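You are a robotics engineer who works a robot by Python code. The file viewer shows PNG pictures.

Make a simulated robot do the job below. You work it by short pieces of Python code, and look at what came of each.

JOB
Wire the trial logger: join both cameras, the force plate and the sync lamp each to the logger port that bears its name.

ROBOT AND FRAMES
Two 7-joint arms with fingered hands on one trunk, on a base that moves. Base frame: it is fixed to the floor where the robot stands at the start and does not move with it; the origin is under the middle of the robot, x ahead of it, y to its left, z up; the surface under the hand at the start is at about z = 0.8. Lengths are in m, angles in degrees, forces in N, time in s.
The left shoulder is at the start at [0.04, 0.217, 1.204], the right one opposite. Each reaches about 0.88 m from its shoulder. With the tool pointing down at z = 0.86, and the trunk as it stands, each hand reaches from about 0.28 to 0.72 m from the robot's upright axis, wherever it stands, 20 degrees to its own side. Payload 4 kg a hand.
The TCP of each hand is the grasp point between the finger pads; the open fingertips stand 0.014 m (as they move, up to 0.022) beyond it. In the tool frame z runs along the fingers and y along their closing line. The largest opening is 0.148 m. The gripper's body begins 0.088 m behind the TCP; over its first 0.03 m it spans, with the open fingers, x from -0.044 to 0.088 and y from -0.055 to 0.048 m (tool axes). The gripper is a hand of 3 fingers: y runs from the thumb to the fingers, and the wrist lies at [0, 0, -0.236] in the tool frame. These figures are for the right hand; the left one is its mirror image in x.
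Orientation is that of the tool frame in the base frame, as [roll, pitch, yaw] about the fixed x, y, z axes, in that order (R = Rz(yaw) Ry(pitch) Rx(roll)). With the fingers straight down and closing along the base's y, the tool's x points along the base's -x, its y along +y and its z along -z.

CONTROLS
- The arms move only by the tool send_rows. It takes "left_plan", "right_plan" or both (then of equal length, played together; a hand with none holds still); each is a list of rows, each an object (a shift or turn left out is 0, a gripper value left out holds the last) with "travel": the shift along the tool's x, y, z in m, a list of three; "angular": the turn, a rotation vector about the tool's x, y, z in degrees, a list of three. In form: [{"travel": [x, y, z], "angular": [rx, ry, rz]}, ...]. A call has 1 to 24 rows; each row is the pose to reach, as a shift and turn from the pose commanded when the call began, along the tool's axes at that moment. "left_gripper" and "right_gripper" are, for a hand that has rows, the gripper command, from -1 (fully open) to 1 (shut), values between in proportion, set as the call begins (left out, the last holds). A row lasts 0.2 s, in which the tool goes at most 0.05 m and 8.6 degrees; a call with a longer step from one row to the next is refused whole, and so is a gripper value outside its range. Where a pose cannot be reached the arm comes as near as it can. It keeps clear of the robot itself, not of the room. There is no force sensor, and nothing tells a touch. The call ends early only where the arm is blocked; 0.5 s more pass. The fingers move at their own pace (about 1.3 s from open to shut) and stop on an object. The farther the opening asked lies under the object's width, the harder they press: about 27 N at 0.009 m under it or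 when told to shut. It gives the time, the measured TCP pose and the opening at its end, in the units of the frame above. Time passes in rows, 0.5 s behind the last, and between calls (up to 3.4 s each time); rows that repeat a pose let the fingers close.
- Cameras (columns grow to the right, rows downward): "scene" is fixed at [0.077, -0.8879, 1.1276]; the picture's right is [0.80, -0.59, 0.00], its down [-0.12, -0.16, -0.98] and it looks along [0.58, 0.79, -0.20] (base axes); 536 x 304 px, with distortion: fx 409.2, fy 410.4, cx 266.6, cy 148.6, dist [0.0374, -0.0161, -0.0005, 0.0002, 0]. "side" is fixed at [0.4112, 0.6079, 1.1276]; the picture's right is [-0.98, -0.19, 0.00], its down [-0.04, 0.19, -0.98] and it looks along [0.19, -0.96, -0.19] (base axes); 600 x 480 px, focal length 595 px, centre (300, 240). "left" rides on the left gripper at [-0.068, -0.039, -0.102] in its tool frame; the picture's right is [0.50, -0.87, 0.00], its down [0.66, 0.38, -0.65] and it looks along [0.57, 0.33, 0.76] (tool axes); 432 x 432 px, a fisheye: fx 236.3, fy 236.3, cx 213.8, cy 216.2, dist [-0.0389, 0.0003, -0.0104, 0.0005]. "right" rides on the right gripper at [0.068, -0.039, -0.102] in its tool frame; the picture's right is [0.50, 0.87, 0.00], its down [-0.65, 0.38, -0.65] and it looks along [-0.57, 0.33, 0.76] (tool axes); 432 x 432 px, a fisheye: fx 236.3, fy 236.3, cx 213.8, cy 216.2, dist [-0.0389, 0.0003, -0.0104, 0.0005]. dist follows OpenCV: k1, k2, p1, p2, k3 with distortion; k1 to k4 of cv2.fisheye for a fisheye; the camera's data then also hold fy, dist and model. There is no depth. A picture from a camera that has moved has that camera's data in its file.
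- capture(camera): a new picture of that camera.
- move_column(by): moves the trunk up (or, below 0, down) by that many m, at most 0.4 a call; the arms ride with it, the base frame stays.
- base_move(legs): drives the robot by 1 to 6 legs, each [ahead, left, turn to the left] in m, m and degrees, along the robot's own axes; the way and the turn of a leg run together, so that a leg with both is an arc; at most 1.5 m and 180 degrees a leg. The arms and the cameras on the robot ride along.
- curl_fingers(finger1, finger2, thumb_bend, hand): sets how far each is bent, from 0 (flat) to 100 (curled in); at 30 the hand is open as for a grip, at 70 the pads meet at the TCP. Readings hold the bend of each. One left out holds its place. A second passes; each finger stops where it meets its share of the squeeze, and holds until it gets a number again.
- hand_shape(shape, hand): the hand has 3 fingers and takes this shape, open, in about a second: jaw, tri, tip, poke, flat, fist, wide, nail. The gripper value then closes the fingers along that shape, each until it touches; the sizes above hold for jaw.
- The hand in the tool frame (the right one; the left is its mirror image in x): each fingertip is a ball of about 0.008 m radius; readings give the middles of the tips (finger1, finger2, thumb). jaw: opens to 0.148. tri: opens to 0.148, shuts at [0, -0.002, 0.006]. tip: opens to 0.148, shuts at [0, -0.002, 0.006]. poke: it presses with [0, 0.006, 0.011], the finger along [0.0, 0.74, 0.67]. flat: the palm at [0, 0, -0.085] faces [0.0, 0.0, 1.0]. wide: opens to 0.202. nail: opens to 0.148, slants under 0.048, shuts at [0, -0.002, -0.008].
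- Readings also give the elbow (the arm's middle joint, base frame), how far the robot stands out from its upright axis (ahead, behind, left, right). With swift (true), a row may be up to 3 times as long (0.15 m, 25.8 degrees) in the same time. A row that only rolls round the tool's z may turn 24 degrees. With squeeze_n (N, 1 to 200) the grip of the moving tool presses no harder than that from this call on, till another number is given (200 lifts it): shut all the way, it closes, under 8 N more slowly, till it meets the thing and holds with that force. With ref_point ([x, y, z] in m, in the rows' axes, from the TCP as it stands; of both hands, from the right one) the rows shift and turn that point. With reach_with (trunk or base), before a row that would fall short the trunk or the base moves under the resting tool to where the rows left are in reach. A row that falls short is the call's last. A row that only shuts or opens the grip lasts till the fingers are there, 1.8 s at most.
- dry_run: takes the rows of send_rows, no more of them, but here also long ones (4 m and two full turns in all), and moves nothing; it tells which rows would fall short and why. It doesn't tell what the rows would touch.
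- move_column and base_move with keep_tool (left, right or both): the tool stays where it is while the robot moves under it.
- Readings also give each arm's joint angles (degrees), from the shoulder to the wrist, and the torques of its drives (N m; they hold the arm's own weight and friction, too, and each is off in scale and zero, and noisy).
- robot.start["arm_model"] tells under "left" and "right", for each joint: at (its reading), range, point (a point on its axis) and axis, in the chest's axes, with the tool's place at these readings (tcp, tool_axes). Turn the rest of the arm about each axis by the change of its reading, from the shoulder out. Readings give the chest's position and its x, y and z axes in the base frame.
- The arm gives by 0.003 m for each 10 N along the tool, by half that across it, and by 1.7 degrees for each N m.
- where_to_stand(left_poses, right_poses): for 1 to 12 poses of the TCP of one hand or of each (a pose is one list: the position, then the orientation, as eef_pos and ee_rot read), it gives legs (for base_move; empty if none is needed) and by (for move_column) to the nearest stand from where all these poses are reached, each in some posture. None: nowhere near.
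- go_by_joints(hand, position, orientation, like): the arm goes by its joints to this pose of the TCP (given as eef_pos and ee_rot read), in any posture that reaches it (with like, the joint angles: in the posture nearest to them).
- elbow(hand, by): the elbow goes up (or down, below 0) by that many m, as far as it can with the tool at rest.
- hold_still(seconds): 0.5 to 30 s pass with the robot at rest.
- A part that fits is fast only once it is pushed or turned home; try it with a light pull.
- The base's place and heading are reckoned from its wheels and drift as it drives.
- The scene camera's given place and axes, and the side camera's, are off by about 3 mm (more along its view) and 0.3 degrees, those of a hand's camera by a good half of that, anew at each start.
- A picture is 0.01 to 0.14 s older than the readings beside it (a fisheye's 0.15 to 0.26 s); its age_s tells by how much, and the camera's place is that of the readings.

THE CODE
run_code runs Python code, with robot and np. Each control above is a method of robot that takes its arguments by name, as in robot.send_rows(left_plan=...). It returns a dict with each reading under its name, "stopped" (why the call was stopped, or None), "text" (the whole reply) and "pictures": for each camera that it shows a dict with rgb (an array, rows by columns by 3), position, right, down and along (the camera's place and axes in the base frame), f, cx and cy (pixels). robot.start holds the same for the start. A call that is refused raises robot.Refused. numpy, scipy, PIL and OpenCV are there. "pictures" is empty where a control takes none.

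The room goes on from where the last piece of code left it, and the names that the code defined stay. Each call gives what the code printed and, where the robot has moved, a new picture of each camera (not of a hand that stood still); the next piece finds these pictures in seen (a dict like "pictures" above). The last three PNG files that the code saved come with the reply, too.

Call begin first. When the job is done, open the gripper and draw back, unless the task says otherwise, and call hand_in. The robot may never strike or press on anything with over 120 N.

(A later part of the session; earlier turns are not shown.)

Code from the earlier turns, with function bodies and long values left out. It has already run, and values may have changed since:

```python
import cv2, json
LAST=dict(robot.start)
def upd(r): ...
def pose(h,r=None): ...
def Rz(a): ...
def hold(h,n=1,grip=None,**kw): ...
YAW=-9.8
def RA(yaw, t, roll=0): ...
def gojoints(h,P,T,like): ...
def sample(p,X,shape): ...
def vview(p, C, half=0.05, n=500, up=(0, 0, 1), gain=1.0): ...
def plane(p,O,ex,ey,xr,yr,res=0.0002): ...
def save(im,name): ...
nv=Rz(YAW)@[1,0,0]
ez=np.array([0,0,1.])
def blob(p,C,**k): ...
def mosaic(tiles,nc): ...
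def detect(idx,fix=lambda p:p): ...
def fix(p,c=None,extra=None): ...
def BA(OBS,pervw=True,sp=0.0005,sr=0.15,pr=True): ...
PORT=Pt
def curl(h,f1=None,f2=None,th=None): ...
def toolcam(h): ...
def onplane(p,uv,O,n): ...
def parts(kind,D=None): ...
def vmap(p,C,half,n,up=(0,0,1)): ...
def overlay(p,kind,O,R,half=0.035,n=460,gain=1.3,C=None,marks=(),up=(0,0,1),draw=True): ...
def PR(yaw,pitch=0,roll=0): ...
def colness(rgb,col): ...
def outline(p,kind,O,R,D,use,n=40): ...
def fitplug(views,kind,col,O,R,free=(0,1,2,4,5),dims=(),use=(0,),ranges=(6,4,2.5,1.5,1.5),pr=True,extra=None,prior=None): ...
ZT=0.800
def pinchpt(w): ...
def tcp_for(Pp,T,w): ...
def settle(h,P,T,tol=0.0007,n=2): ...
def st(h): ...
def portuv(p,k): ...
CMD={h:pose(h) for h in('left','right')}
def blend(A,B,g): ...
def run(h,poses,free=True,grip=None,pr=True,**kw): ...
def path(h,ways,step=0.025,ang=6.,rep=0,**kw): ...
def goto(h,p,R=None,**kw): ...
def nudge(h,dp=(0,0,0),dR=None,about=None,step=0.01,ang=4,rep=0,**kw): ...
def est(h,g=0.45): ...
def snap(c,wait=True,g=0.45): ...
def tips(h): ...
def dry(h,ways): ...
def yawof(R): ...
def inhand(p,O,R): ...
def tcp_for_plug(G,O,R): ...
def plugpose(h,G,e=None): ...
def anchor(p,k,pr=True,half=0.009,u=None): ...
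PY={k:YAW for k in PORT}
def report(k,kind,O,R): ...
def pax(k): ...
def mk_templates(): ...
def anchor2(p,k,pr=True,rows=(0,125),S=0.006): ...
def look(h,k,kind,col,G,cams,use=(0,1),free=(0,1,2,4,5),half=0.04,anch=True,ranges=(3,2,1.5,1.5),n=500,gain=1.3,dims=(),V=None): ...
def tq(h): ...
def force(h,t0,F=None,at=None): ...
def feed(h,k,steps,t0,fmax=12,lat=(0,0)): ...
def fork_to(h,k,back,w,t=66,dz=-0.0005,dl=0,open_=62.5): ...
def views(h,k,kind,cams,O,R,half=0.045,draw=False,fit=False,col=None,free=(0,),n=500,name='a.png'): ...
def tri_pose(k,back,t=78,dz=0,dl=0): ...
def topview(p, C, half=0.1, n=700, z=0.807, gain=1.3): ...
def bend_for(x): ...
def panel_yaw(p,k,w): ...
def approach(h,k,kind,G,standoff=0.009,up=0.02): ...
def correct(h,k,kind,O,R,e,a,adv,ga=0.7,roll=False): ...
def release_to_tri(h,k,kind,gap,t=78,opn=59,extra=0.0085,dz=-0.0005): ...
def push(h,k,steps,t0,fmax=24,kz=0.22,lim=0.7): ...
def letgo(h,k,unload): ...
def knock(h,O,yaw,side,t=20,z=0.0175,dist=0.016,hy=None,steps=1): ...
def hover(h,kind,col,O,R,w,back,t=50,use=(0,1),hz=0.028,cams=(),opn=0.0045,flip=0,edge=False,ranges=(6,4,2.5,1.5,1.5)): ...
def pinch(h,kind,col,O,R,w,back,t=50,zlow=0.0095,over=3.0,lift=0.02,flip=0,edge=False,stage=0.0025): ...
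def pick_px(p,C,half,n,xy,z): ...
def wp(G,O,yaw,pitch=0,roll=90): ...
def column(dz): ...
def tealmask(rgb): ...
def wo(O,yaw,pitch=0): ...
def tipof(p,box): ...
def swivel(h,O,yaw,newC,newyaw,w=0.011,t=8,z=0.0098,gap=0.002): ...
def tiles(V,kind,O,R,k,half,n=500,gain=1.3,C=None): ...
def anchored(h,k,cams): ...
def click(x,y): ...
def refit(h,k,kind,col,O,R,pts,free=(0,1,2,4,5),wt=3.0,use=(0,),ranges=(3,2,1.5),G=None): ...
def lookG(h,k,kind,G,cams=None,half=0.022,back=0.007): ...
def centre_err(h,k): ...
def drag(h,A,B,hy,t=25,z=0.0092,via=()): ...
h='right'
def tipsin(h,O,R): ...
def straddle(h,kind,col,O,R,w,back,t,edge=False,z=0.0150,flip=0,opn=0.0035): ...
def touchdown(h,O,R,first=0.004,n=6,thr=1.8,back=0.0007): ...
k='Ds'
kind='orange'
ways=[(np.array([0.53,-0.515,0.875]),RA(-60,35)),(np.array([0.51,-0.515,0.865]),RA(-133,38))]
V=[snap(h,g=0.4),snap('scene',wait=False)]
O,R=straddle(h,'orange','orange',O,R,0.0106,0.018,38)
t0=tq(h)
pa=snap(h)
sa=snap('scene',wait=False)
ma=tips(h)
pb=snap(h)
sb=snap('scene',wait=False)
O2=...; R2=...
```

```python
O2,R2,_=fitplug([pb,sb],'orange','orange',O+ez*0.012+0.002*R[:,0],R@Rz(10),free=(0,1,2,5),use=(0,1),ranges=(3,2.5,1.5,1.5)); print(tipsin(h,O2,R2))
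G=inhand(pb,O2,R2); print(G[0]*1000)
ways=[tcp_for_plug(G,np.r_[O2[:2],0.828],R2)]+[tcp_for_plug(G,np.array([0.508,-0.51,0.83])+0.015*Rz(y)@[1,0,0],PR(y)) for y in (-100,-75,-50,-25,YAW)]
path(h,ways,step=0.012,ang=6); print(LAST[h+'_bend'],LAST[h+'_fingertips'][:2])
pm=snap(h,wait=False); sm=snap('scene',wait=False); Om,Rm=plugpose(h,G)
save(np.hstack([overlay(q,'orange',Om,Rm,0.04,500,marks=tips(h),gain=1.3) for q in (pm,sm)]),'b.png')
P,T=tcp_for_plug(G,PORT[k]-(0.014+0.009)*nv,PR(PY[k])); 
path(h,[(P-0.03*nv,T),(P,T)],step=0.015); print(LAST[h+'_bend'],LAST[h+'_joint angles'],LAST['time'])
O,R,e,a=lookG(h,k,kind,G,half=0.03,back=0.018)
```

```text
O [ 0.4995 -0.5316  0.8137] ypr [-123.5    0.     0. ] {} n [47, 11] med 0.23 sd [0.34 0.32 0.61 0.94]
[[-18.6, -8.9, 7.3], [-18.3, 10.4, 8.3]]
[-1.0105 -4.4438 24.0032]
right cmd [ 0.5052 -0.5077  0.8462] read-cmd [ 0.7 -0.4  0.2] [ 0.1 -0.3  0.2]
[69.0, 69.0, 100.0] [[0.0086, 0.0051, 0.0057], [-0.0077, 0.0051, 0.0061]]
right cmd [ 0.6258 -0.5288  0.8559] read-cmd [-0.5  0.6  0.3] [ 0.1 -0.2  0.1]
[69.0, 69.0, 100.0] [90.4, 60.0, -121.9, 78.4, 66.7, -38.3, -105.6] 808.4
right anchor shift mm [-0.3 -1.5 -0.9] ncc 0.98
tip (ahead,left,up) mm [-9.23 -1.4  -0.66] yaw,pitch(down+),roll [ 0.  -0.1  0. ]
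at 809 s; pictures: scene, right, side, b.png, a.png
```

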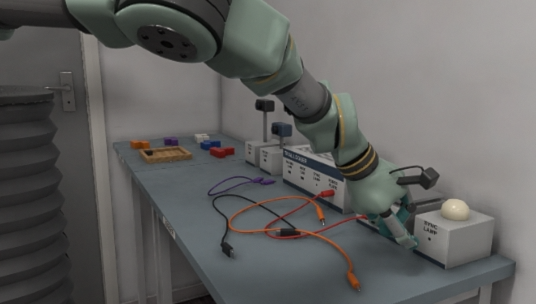

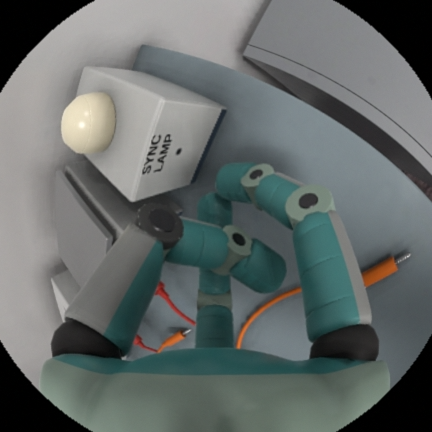

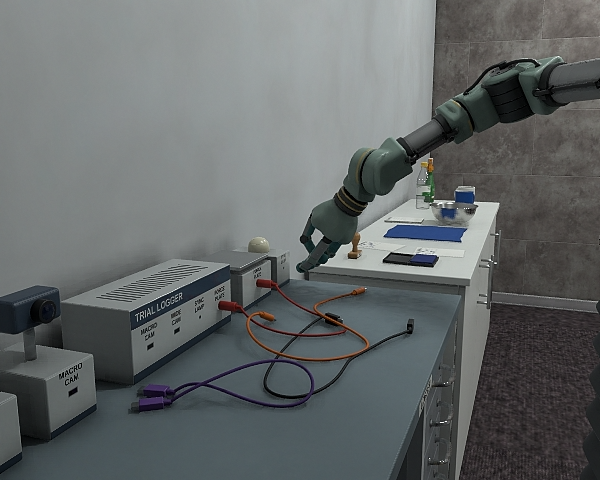

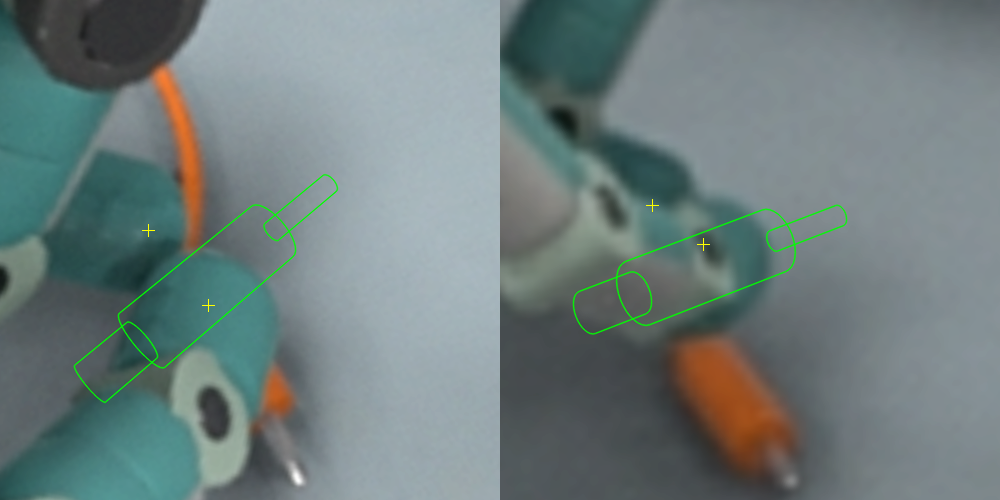

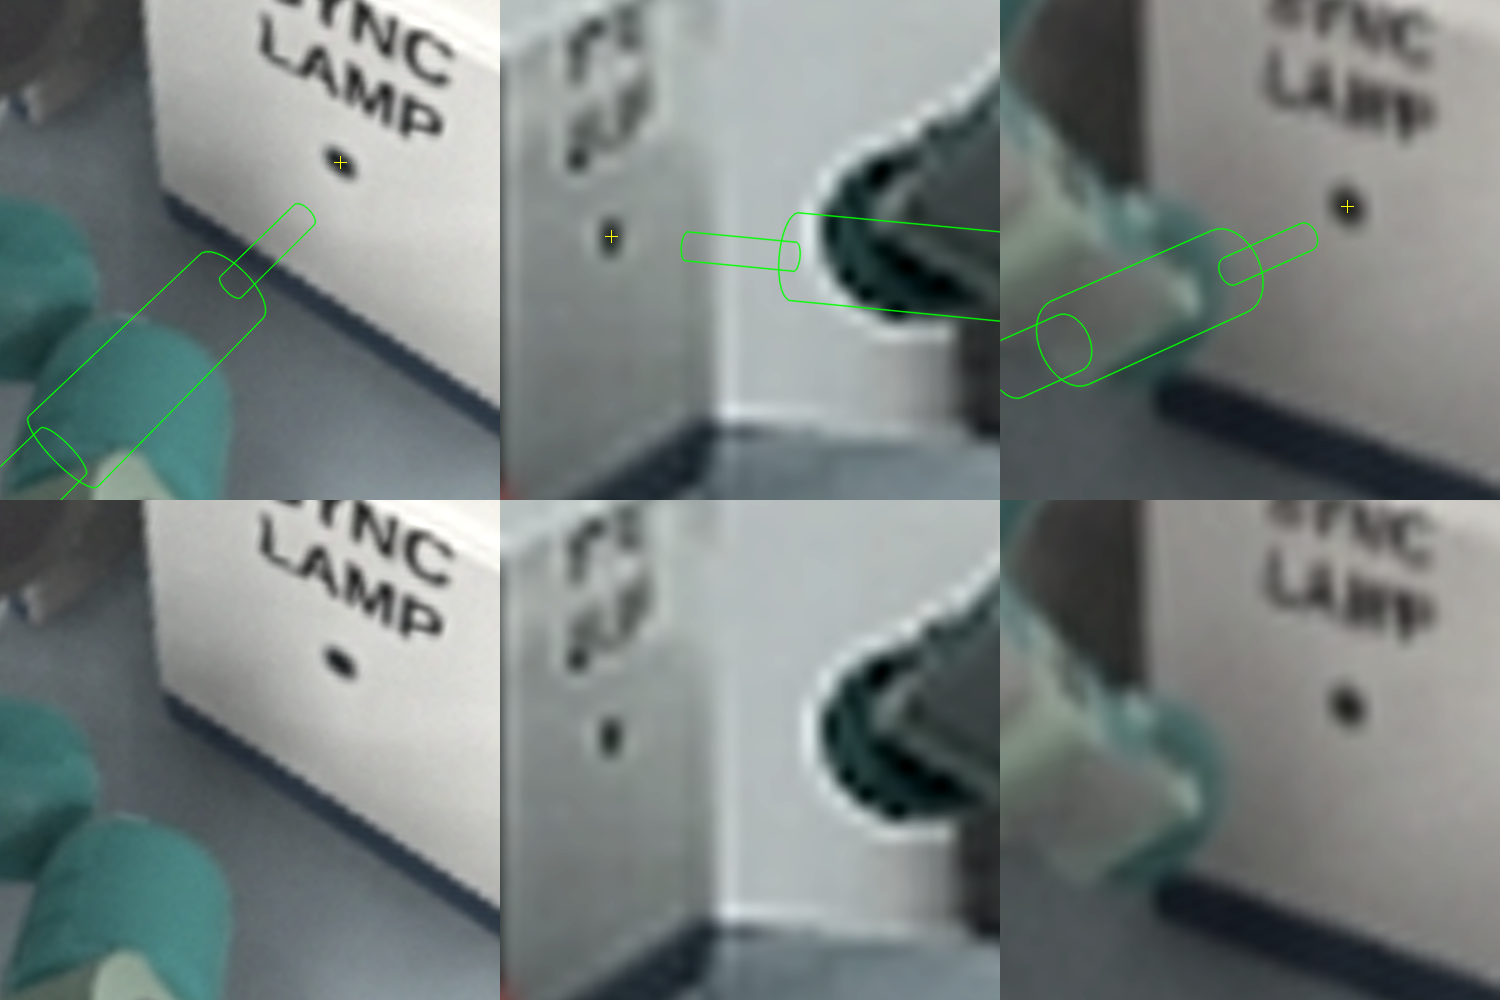

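```python
nudge(h,-nv*0.05+ez*0.03,step=0.015); curl(h,55,55,57)
path(h,[(np.array([0.50,-0.49,0.885]),RA(-45,20)),(np.array([0.48,-0.49,0.885]),RA(-128,0))],step=0.02,ang=7); print(LAST[h+'_joint angles'])
r=upd(robot.hand_shape(shape='nail',hand=h)); print(r['text'][:300])
ims=[]
for g in (0.4,0.6,0.75,0.87,1.0):
    hold(h,2,grip=g,squeeze_n=5); s=snap('scene'); p=snap(h,wait=False)
    print(g,LAST[h+'_grip_width'],LAST[h+'_fingertips'],LAST[h+'_bend'])
    if g in(0.6,0.75,1.0): ims+=[overlay(s,'orange',O,R,0.07,500,C=CMD[h][0]+ez*0.03,marks=tips(h),draw=False), cv2.resize(p['rgb'][60:380,60:380],(500,500),interpolation=cv2.INTER_CUBIC)]
save(mosaic(ims[0::2]+ims[1::2],3),'a.png')
```

```text
right cmd [ 0.5765 -0.5203  0.886 ] read-cmd [-0.2  0.4  0.7] [ 0.  -0.2 -0. ]
bend [55.0, 55.0, 58.0] tips [[0.0305, 0.0178, 0.0065], [-0.0315, 0.0174, 0.0059], [-0.0004, -0.0181, -0.0014]] w 0.0333
right cmd [ 0.48   -0.49    0.8853] read-cmd [-0.2 -0.3  1.7] [-0.   0.3  0.1]
[99.7, 65.0, -119.7, 83.8, 120.5, -82.8, -11.8]
time: 816.5
left_eef_pos: [0.4505, 0.5555, 1.3091]
left_ee_rot: [-109.9, -0.1, -55.1]
left_grip_width: 0.0359
left_shape: fingers
left_bend: [64.0, 64.0, 100.0]
left_fingertips: [[-0.0161, 0.0098, 0.0059], [0.016, 0.01, 0.0066], [0.0003, 0.0281, -0.0391]]
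left_joint angles: [80.1, 82.9, -35.5, 124.2
0.4 0.0431 [[0.0258, 0.0155, -0.0077], [-0.0261, 0.0148, -0.008], [-0.0003, -0.0303, -0.0081]] [62.0, 62.0, 51.0]
0.6 0.0297 [[0.0193, 0.0109, -0.0081], [-0.0191, 0.0103, -0.0075], [0.0001, -0.0228, -0.008]] [67.0, 67.0, 55.0]
0.75 0.0186 [[0.0137, 0.0089, -0.009], [-0.0148, 0.009, -0.0076], [-0.0009, -0.0168, -0.0086]] [71.0, 71.0, 58.0]
0.87 0.0099 [[0.0099, 0.0058, -0.0085], [-0.0113, 0.0052, -0.0079], [0.0, -0.0128, -0.0076]] [72.0, 73.0, 61.0]
1.0 0.0 [[0.0065, 0.0038, -0.0068], [-0.0062, 0.0044, -0.0071], [0.0008, -0.0066, -0.0065]] [74.0, 74.0, 64.0]
at 828 s; pictures: scene, right, side, a.png
```

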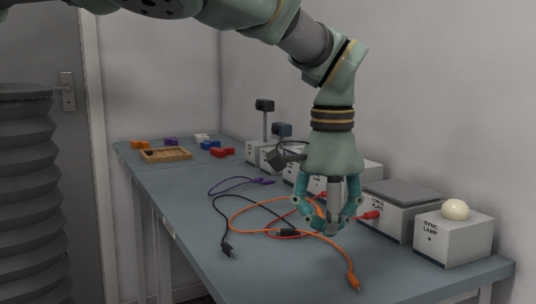

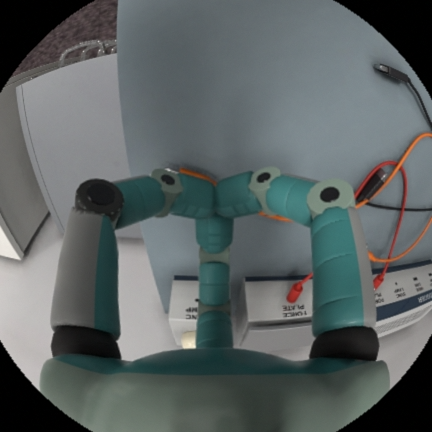

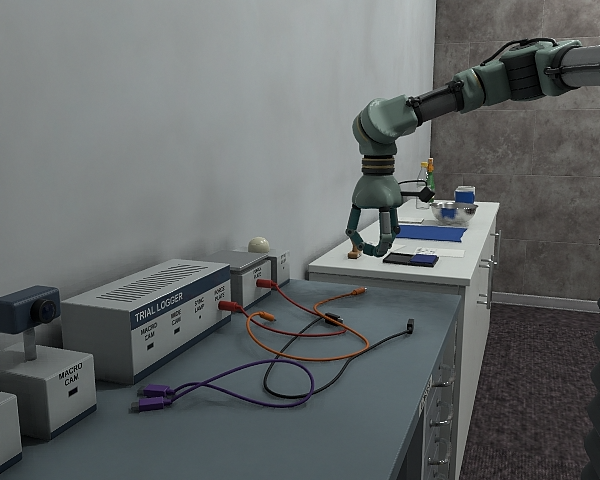

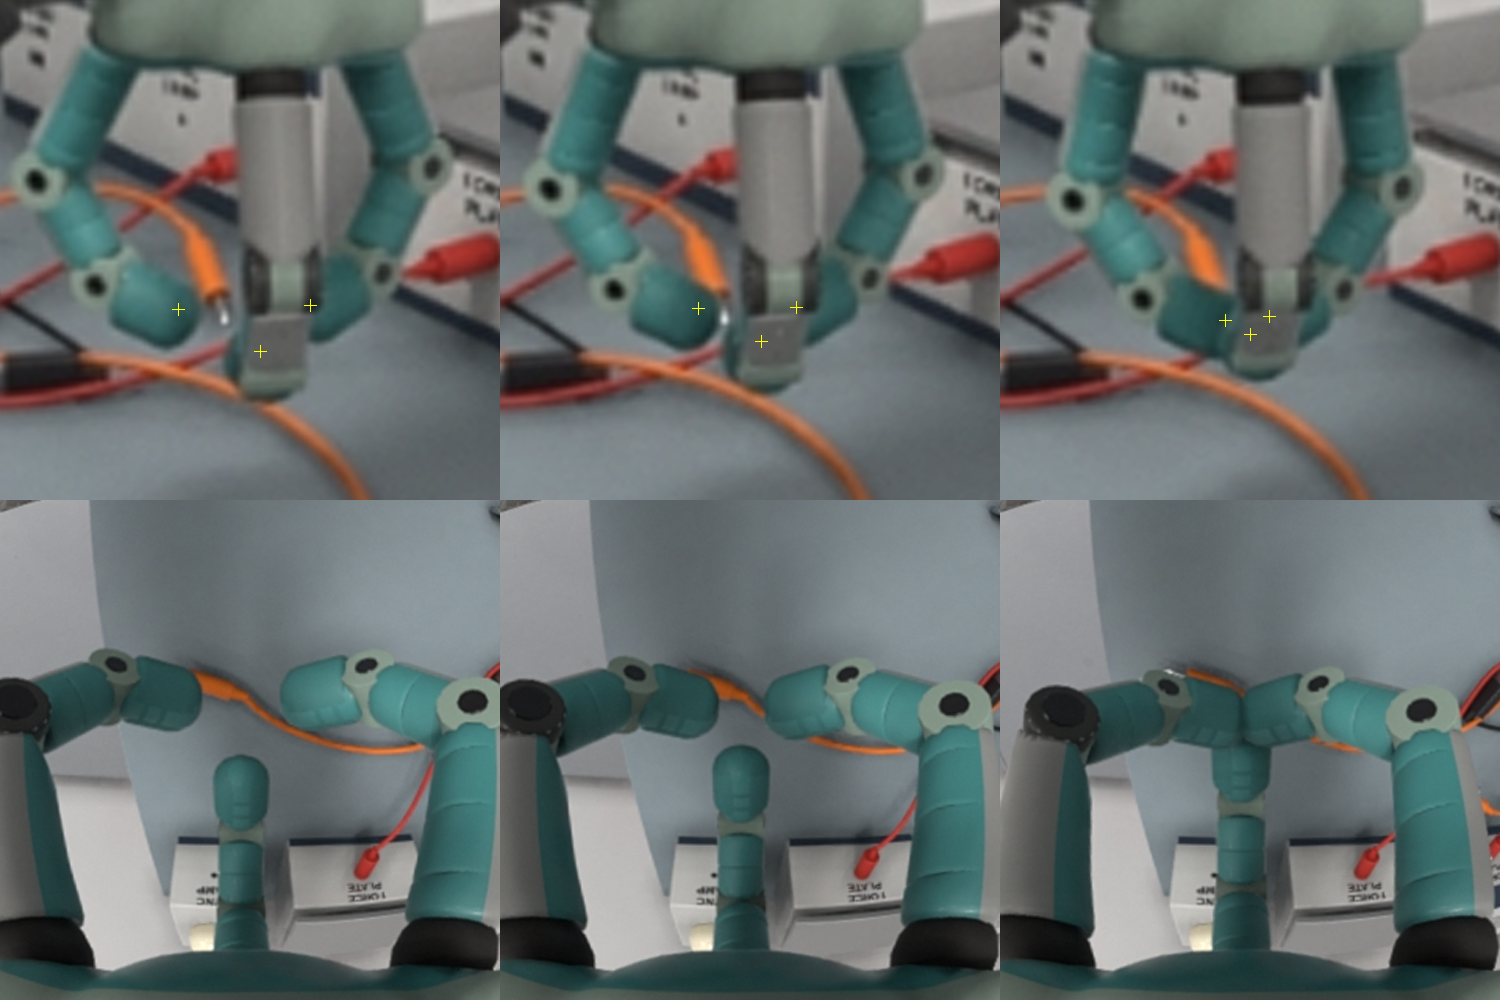

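```python
hold(h,2,grip=0.66)
V=[snap('scene')]
O,R,_=fitplug([pm,sm,V[0]],'orange','orange',np.array([0.505,-0.53,ZT+0.0053]),PR(-120),free=(0,1,5),use=(0,))
NP=np.array([0,-0.004,0.0])
def nailpose(O,R,back,z,side=-90):
    T=RA(yawof(R)+side,0); C=O-back*R[:,0]; C[2]=ZT+z; return C-T@NP,T
P,T=nailpose(O,R,0.014,0.03); path(h,[(P+ez*0.03,T),(P,T)],step=0.015,ang=7); print(LAST[h+'_joint angles'],LAST[h+'_grip_width'])
V=[snap(h,g=0.4),snap('scene',wait=False)]
O,R,_=fitplug(V,'orange','orange',O,R,free=(0,1,5),use=(0,))
print(np.round((tips(h)-O)@R*1000,1))
save(np.hstack([overlay(q,'orange',O,R,0.045,600,marks=tips(h),gain=1.3) for q in V]),'a.png')
```

```text
O [ 0.5058 -0.524   0.8053] ypr [-119.3    0.     0. ] {} n [15, 24, 24] med 0.14 sd [0.25 0.17 1.04]
right cmd [ 0.5162 -0.5138  0.83  ] read-cmd [ 0.7 -0.6 -0.1] [-0.1  0.   0.1]
[91.6, 56.6, -122.5, 65.8, 125.0, -73.1, 54.9] 0.0247
O [ 0.5059 -0.5259  0.8053] ypr [-120.    0.    0.] {} n [74, 23] med 0.20 sd [0.16 0.13 0.43]
[[-32.6  12.7  33. ]
 [  1.2  14.2  32.9]
 [-15.1 -17.2  32.3]]
at 833 s; pictures: scene, right, side, a.png
```

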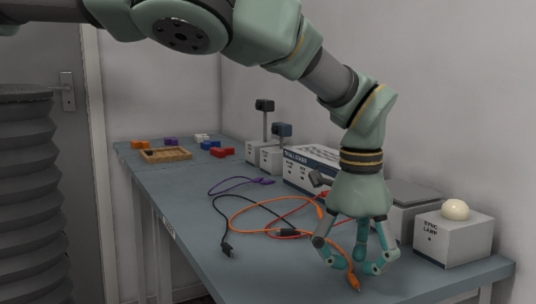

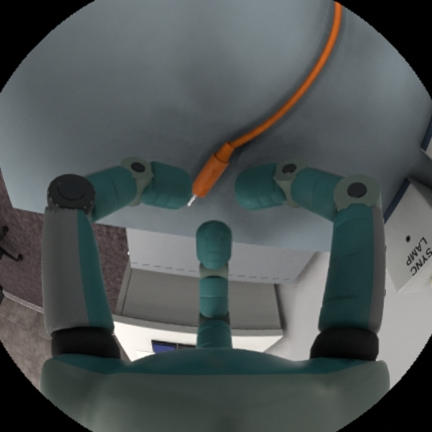

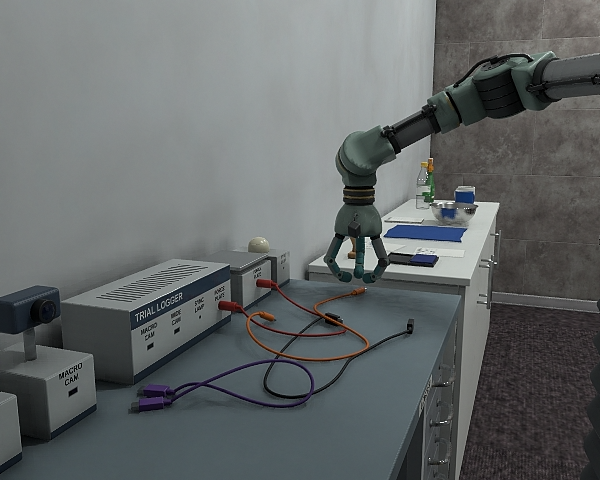

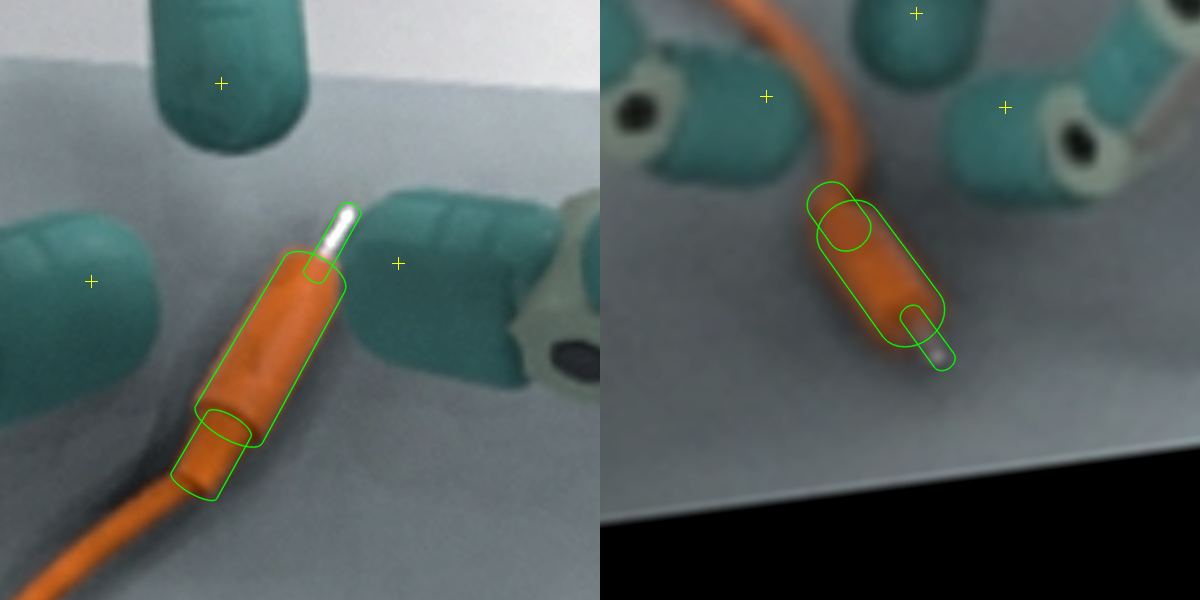

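```python
hold(h,2,grip=0.72)
P,T=nailpose(O,R,0.014,0.007); goto(h,P,T,step=0.005); t0=tq(h)
for i in range(8):
    nudge(h,-ez*(0.002 if i<1 else 0.001),free=False,pr=False); f=force(h,t0)
    print(np.round(f,1),np.round((tips(h)-O)@R*1000,1).tolist(),round(CMD[h][0][2],4))
    if f[2]>3: break
pa=snap(h)
hold(h,3,grip=1.0,squeeze_n=6); print(LAST[h+'_grip_width'],np.round((tips(h)-O)@R*1000,1).tolist()); pb=snap(h)
nudge(h,ez*0.016,step=0.008,free=False); print(LAST[h+'_grip_width'],np.round((tips(h)-O)@R*1000,1).tolist()); pc=snap(h); sc=snap('scene',wait=False)
O2,R2,_=fitplug([pc,sc],'orange','orange',O+ez*0.015,R,free=(0,1,2,5),use=(0,)); print(np.round((tips(h)-O2)@R2*1000,1).tolist())
save(mosaic([overlay(q,'orange',O,R,0.04,500,gain=1.3) for q in (pa,pb)]+[overlay(q,'orange',O2,R2,0.04,500,marks=tips(h),gain=1.3) for q in (pc,sc)],2),'a.png')
```

```text
right cmd [ 0.5164 -0.5157  0.8072] read-cmd [0.7 0.3 1.1] [-0.2  0.2  0.2]
[ 0.1 -0.1 -0. ] [[-30.1, 13.3, 8.4], [2.0, 12.3, 8.8], [-14.3, -13.7, 8.7]] 0.8052
[-0.1 -0.  -0.1] [[-29.9, 13.2, 7.9], [2.2, 12.1, 8.3], [-14.1, -13.9, 8.1]] 0.8042
[ 0.3  0.2 -0.8] [[-30.1, 14.3, 6.0], [2.0, 13.2, 6.4], [-14.3, -12.8, 6.3]] 0.8032
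[ 0.1  0.5 -0.1] [[-30.1, 14.3, 5.5], [2.0, 13.2, 5.8], [-14.2, -12.8, 5.7]] 0.8022
[ 0.3  0.2 -0.2] [[-30.9, 13.9, 3.8], [1.2, 12.8, 4.2], [-15.0, -13.2, 4.0]] 0.8012
[-0.1  0.1  0.1] [[-30.7, 13.9, 3.0], [1.4, 12.8, 3.4], [-14.9, -13.2, 3.3]] 0.8002
[0.2 0.1 0.6] [[-30.5, 14.2, 2.2], [1.6, 13.1, 2.6], [-14.7, -12.9, 2.4]] 0.7992
[-0.   0.4  1.8] [[-29.8, 13.7, 2.3], [0.7, 12.7, 2.4], [-14.7, -13.2, 2.0]] 0.7982
0.0155 [[-24.4, 11.6, 2.9], [-4.9, 11.9, 4.6], [-14.3, -9.5, 2.2]]
right cmd [ 0.5164 -0.5157  0.8142] read-cmd [ 0.7 -0.9  0.9] [-0.2  0.2  0.1]
0.0143 [[-24.1, 12.8, 19.4], [-4.4, 12.1, 18.9], [-14.2, -9.9, 18.4]]
O [ 0.5044 -0.5293  0.8193] ypr [-119.4    0.     0. ] {} n [39, 6] med 0.13 sd [0.8  0.39 0.89 0.54]
[[-27.9, 12.6, 5.6], [-8.2, 11.7, 5.1], [-18.2, -10.2, 4.6]]
at 844 s; pictures: scene, right, side, a.png
```

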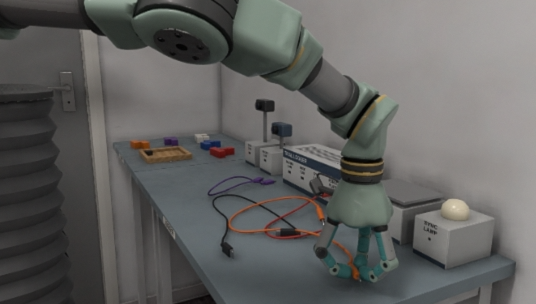

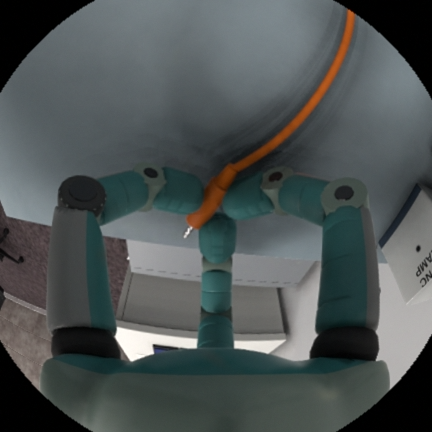

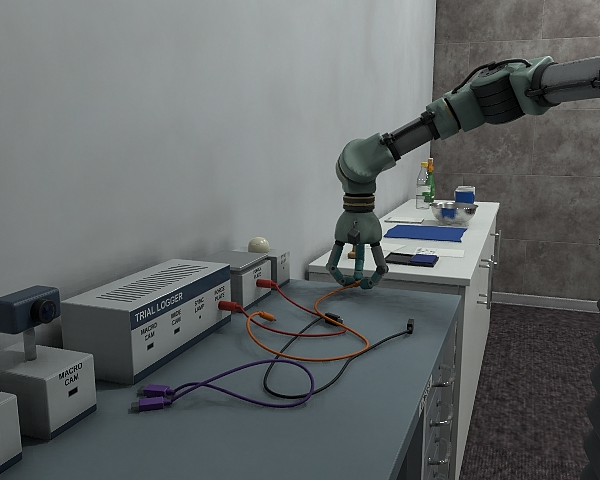

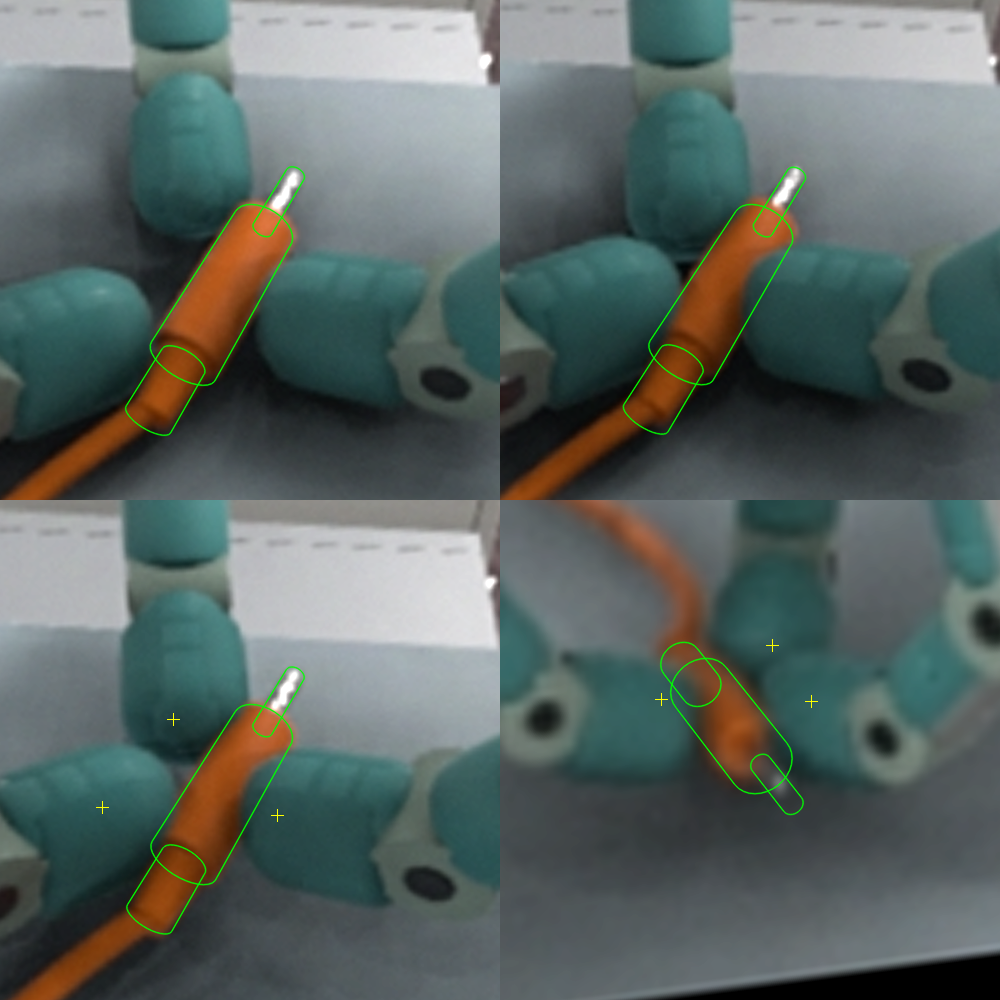

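```python
O2,R2,_=fitplug([pc],'orange','orange',np.r_[O[:2],0.8053+0.015],R,free=(0,1,5),use=(0,)); G=inhand(pc,O2,R2); print(G[0]*1000)
def wpl(c,y,z): return tcp_for_plug(G,np.array([c[0],c[1],z])+0.014*Rz(y)@[1,0,0],PR(y))
S=PORT['Ds']-0.079*nv
ways=[wpl((0.51,-0.51),-118,0.83),wpl((0.485,-0.515),-90,0.83),wpl((0.47,-0.515),-60,0.83),wpl((0.475,-0.515),-30,0.83),wpl((0.50,-0.515),YAW,0.828),wpl(S,YAW,0.818)]
path(h,ways,step=0.012,ang=6); print(LAST[h+'_grip_width'],LAST[h+'_joint angles'])
V=[snap(h),snap('scene',wait=False)]; O,R=plugpose(h,G)
save(np.hstack([overlay(q,'orange',O,R,0.07,600,marks=tips(h),gain=1.3) for q in V]),'a.png')
```

```text
O [ 0.5045 -0.5283  0.8203] ypr [-119.9    0.     0. ] {} n [39] med 0.14 sd [0.14 0.22 0.64]
[-16.8842  -4.4965  -5.528 ]
right cmd [ 0.5862 -0.5197  0.8124] read-cmd [-0.7 -2.3 -0.1] [-0.1 -0.   0.1]
0.0143 [76.7, 40.2, -100.1, 27.8, 126.7, -85.4, -68.8]
at 851 s; pictures: scene, right, side, a.png
```

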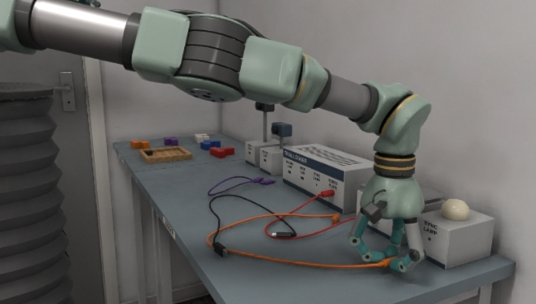

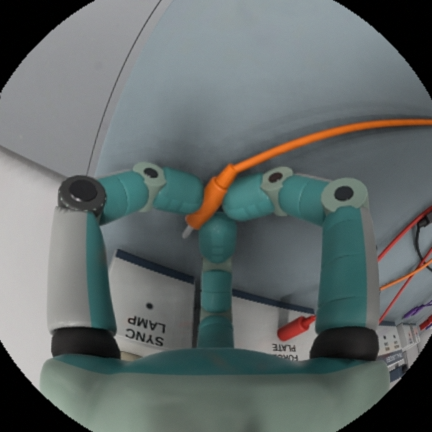

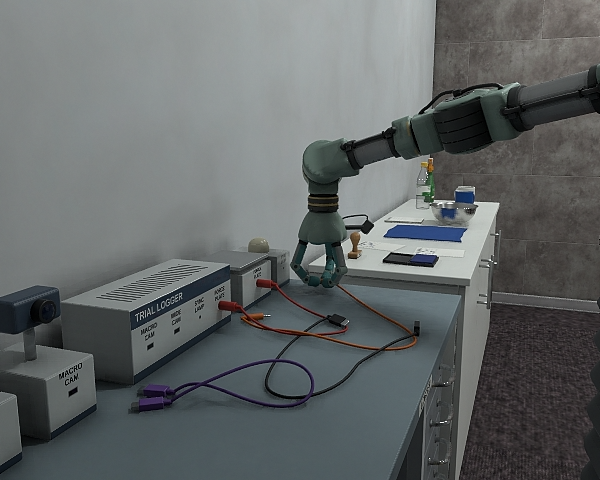

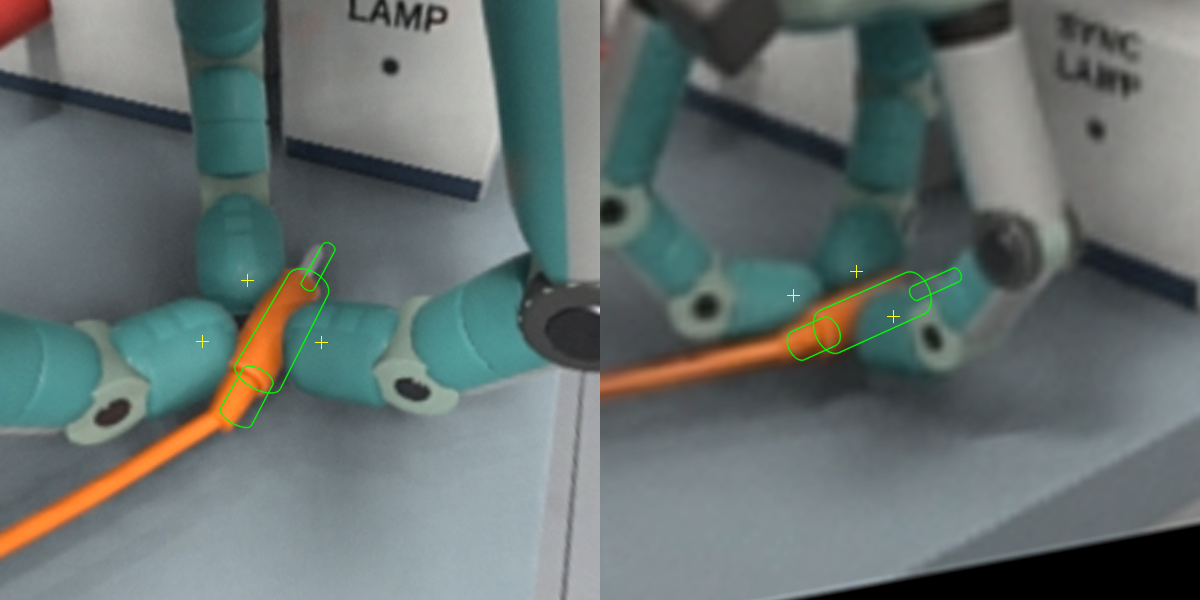

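```python
goto(h,np.r_[CMD[h][0][:2],0.7995],step=0.004,free=False); hold(h,3,grip=0.72); upd(robot.hold_still(seconds=0.5))
nudge(h,ez*0.03,step=0.006)
V=[snap(h),snap('scene',wait=False)]
O,R,_=fitplug(V,'orange','orange',np.r_[O[:2],0.8053],PR(YAW),free=(0,1,5),use=(0,))
save(np.hstack([overlay(q,'orange',O,R,0.07,600,marks=tips(h),gain=1.3) for q in V]),'a.png')
nudge(h,ez*0.035-nv*0.04,step=0.012)
r=upd(robot.hand_shape(shape='tip',hand=h)); hold(h,2,grip=0.5,squeeze_n=200)
path(h,[(CMD[h][0]-nv*0.01,RA(-60,30)),(CMD[h][0]-ez*0.005,RA(yawof(R),52))],step=0.015,ang=7); print(LAST[h+'_joint angles'])
curl(h,60,60,57); curl(h,60,60,100)
```

```text
right cmd [ 0.5862 -0.5197  0.7995] read-cmd [ 0.2 -1.   0.3] [-0.1 -0.   0.1]
right cmd [ 0.5861 -0.5196  0.8296] read-cmd [-0.7  0.6  0.9] [-0.1 -0.   0.1]
O [ 0.6008 -0.5343  0.8053] ypr [-31.3   0.    0. ] {} n [56, 33] med 0.40 sd [0.22 0.3  0.98]
right cmd [ 0.5467 -0.5128  0.8647] read-cmd [0.  0.4 0.2] [-0.1 -0.1  0.1]
right cmd [ 0.5464 -0.5127  0.8598] read-cmd [-1.8  0.4  1. ] [ 0.  -0.1 -0.2]
[80.7, 68.6, -116.7, 105.3, 31.8, -68.6, -51.9]
bend [60.0, 60.0, 57.0] tips [[0.0235, 0.0131, 0.0059], [-0.023, 0.0138, 0.0051], [-0.0003, -0.0327, 0.0059]] w 0.0369
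bend [60.0, 60.0, 100.0] tips [[0.0235, 0.0131, 0.0059], [-0.023, 0.0138, 0.0051], [0.0002, 0.0273, -0.0356]] w 0.035
at 868 s; pictures: scene, right, side, a.png
```

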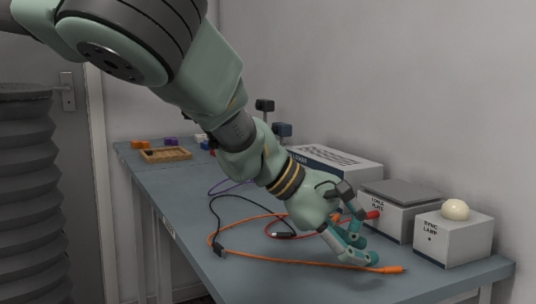

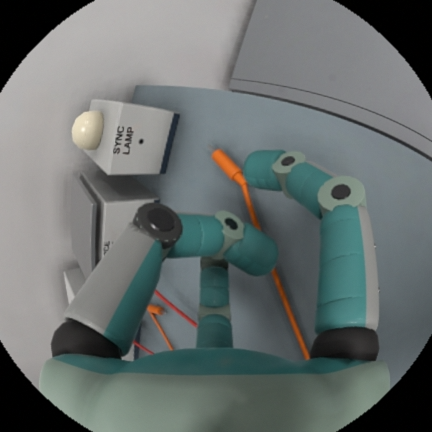

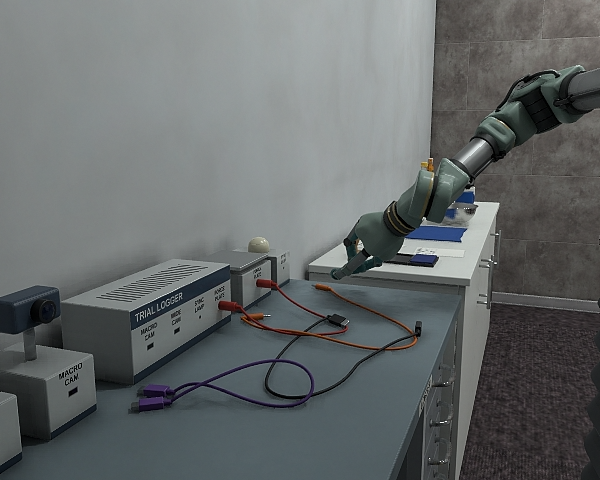

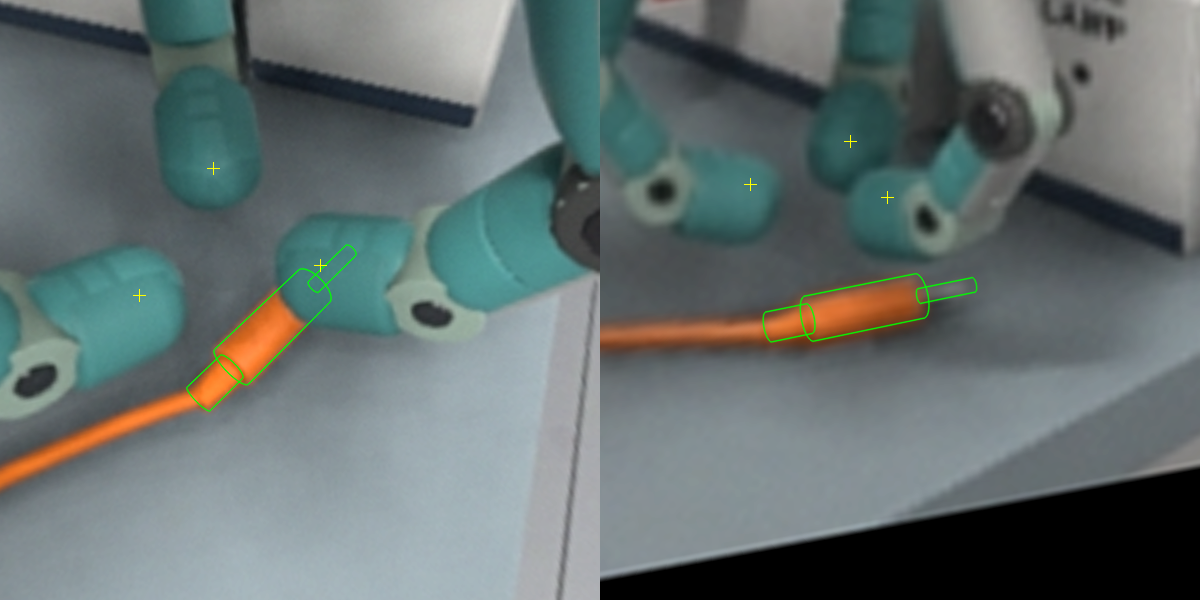

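```python
curl(h,60,60,100)
V=[snap(h),snap('scene',wait=False)]
O,R,_=fitplug(V,'orange','orange',O,R,free=(0,1,5),use=(0,))
O,R=hover(h,'orange','orange',O,R,0.0106,0.018,t=53,cams=('scene',),hz=0.026,use=(0,),opn=0.004)
O,R=straddle(h,'orange','orange',O,R,0.0106,0.018,53,z=0.016)
nudge(h,-ez*0.003,free=False,step=0.002); t0=tq(h); print(tipsin(h,O,R))
curl(h,66.8,66.8); print(np.round(force(h,t0),1),tipsin(h,O,R)); pa=snap(h); sa=snap('scene',wait=False); ma=tips(h)
for i in range(8):
    nudge(h,-ez*(0.002 if i<1 else 0.001),free=False,pr=False); f=force(h,t0)
    print(np.round(f,1),tipsin(h,O,R),LAST[h+'_bend'],np.round((pose(h)[0]-CMD[h][0])*1000,1))
    if f[2]>2.2: break
pb=snap(h); sb=snap('scene',wait=False)
save(mosaic([overlay(q,'orange',O,R,0.04,500,marks=ma,gain=1.3) for q in (pa,sa)]+[overlay(q,'orange',O,R,0.04,500,marks=tips(h),gain=1.3) for q in (pb,sb)],2),'a.png')
```

```text
bend [60.0, 60.0, 100.0] tips [[0.0235, 0.0131, 0.0059], [-0.023, 0.0138, 0.0051], [0.0001, 0.0286, -0.0382]] w 0.0371
O [ 0.5987 -0.5346  0.8053] ypr [-29.5   0.    0. ] {} n [63, 34] med 0.10 sd [0.31 0.15 0.56]
right cmd [ 0.583  -0.5253  0.8513] read-cmd [-0.9  3.4  0.4] [ 0.2 -0.2  0.1]
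bend [63.0, 63.0, 100.0] tips [[0.018, 0.0109, 0.0061], [-0.0178, 0.0101, 0.0065], [-0.0001, 0.0279, -0.0377]] w 0.0357
right cmd [ 0.5832 -0.5256  0.8362] read-cmd [0.4 1.1 0.1] [ 0.3 -0.2  0. ]
[77.4, 63.9, -115.9, 93.7, 26.5, -58.2, -53.9]
O [ 0.5987 -0.5369  0.8053] ypr [-31.9   0.    0. ] {} n [53, 7] med 0.18 sd [0.15 0.16 0.64]
O [ 0.5985 -0.5338  0.8053] ypr [-28.9   0.    0. ] {} n [56] med 0.16 sd [0.13 0.13 0.45]
centre err [-0.9  2.3  0. ] yaw err 3.3 [[-18.6, -19.4, 8.0], [-15.8, 16.3, 8.4]]
bend [64.0, 64.0, 100.0] tips [[0.0155, 0.0086, 0.0061], [-0.0158, 0.01, 0.0057], [-0.0001, 0.0279, -0.0377]] w 0.0357
right cmd [ 0.5827 -0.5252  0.8231] read-cmd [ 1.6 -0.  -0.2] [ 0.3  0.1 -0.2]
[[-17.9, -15.2, 7.1], [-18.6, 16.1, 6.3]]
bend [66.0, 66.0, 100.0] tips [[0.014, 0.008, 0.0059], [-0.0141, 0.0078, 0.006], [-0.0001, 0.0279, -0.0377]] w 0.0351
[ 2.3 -0.5 -2. ] [[-17.7, -13.8, 7.7], [-17.1, 14.3, 7.9]]
[0.  0.1 0.3] [[-17.8, -13.6, 5.3], [-17.1, 14.5, 5.4]] [66.0, 66.0, 100.0] [ 1.6  0.3 -1.2]
[ 1.9 -0.3 -1.4] [[-17.8, -14.5, 4.8], [-17.1, 13.6, 5.0]] [66.0, 66.0, 100.0] [ 0.7 -1.3  0. ]
[ 3.3 -0.7 -2.3] [[-17.8, -14.5, 4.3], [-17.1, 13.6, 4.4]] [66.0, 66.0, 100.0] [ 0.7 -1.3  1. ]
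[ 3.3 -1.1 -0.9] [[-17.2, -13.5, 3.6], [-16.3, 12.4, 3.4]] [66.0, 66.0, 100.0] [ 1.1 -0.9 -0.5]
[ 0.8 -0.3  4.3] [[-17.5, -13.9, 2.0], [-17.9, 13.1, 2.4]] [66.0, 66.0, 100.0] [1.  0.1 1.1]
at 884 s; pictures: scene, right, side, b.png, a.png
```

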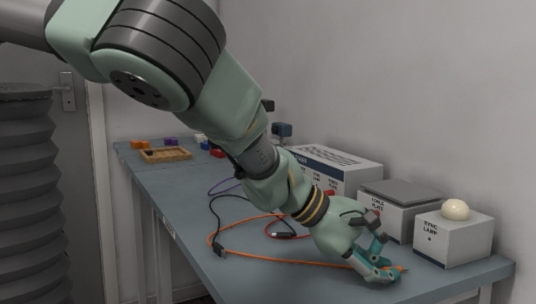

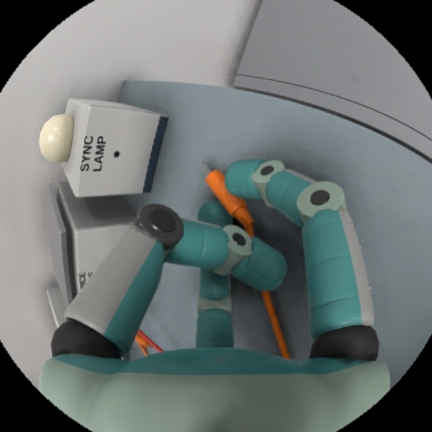

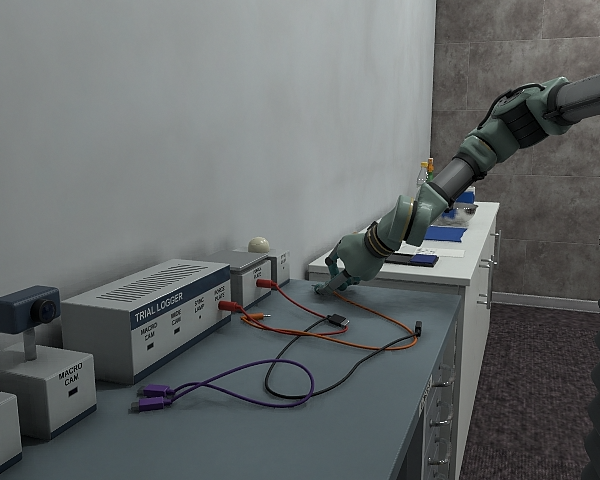

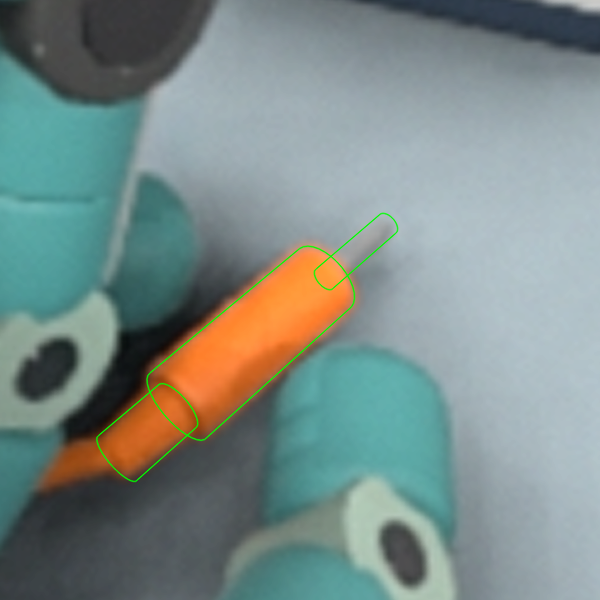

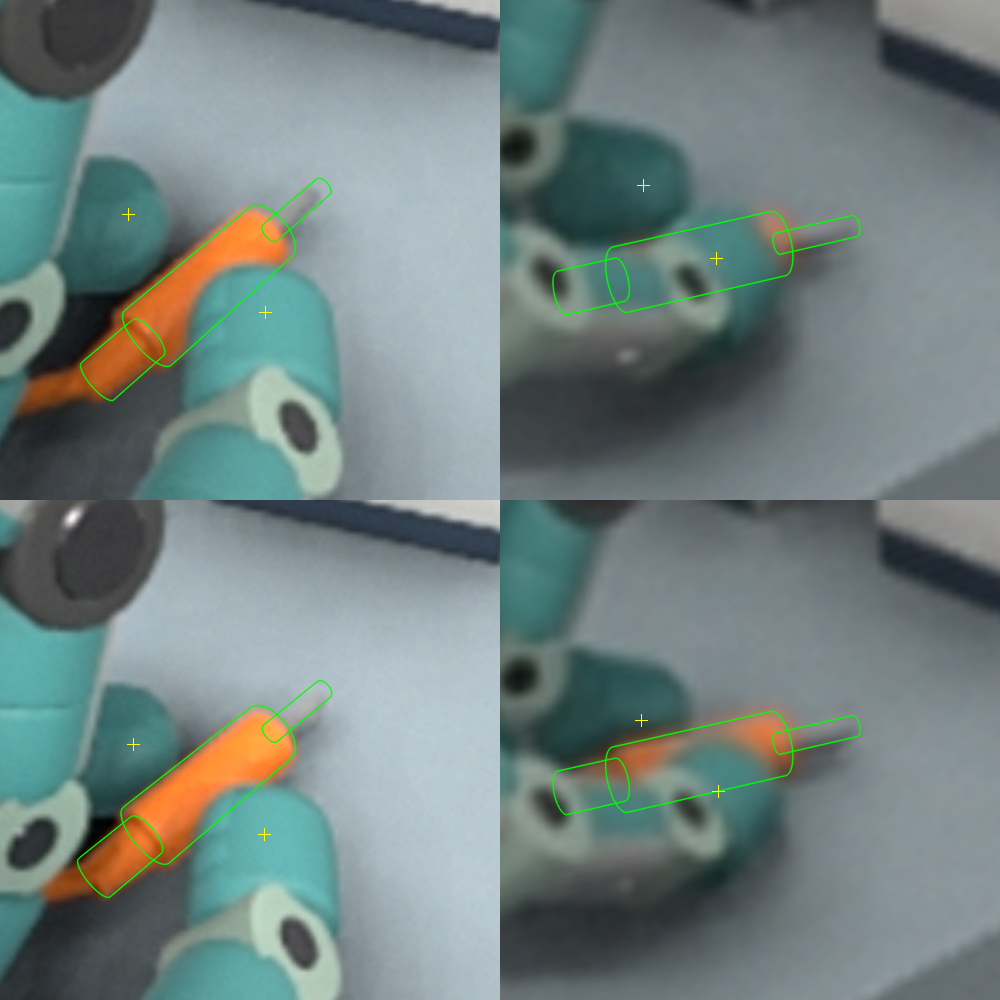

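```python
curl(h,69,69); print(np.round(force(h,t0),1),tipsin(h,O,R)); pa=snap(h); print(LAST[h+'_bend'],tipsin(h,O,R)); sa=snap('scene',wait=False); ma=tips(h)
nudge(h,ez*0.012,step=0.003,free=False); print(LAST[h+'_bend'],tipsin(h,O+ez*0.012,R)); pb=snap(h); sb=snap('scene',wait=False)
O2,R2,_=fitplug([pb,sb,snap('side',wait=False)],'orange','orange',O+ez*0.013+0.001*R[:,0],R,free=(0,1,2,5),use=(0,1),ranges=(4,2.5,1.5,1.5)); print(tipsin(h,O2,R2))
save(mosaic([overlay(q,'orange',O,R,0.04,500,marks=ma,gain=1.3) for q in (pa,sa)]+[overlay(q,'orange',O2,R2,0.04,500,marks=tips(h),gain=1.3) for q in (pb,sb)],2),'a.png')
```

```text
bend [66.0, 67.0, 100.0] tips [[0.012, 0.0081, 0.0055], [-0.0108, 0.0073, 0.007], [-0.0001, 0.0279, -0.0377]] w 0.0359
[ 5.9 -1.9  1.5] [[-18.1, -11.8, 2.5], [-16.0, 10.9, 2.2]]
[67.0, 67.0, 100.0] [[-15.0, -10.6, 3.5], [-14.0, 10.4, 4.8]]
right cmd [ 0.5827 -0.5252  0.8291] read-cmd [0.5 0.4 0. ] [ 0.2  0.2 -0.1]
[66.0, 66.0, 100.0] [[-17.1, -11.2, 0.4], [-16.9, 9.8, 0.3]]
O [ 0.5991 -0.534   0.8118] ypr [-30.7   0.    0. ] {} n [41, 13, 1] med 0.15 sd [0.44 0.37 0.56 0.8 ]
[[-17.3, -11.9, 5.9], [-17.8, 9.1, 5.7]]
at 888 s; pictures: scene, right, side, a.png
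```

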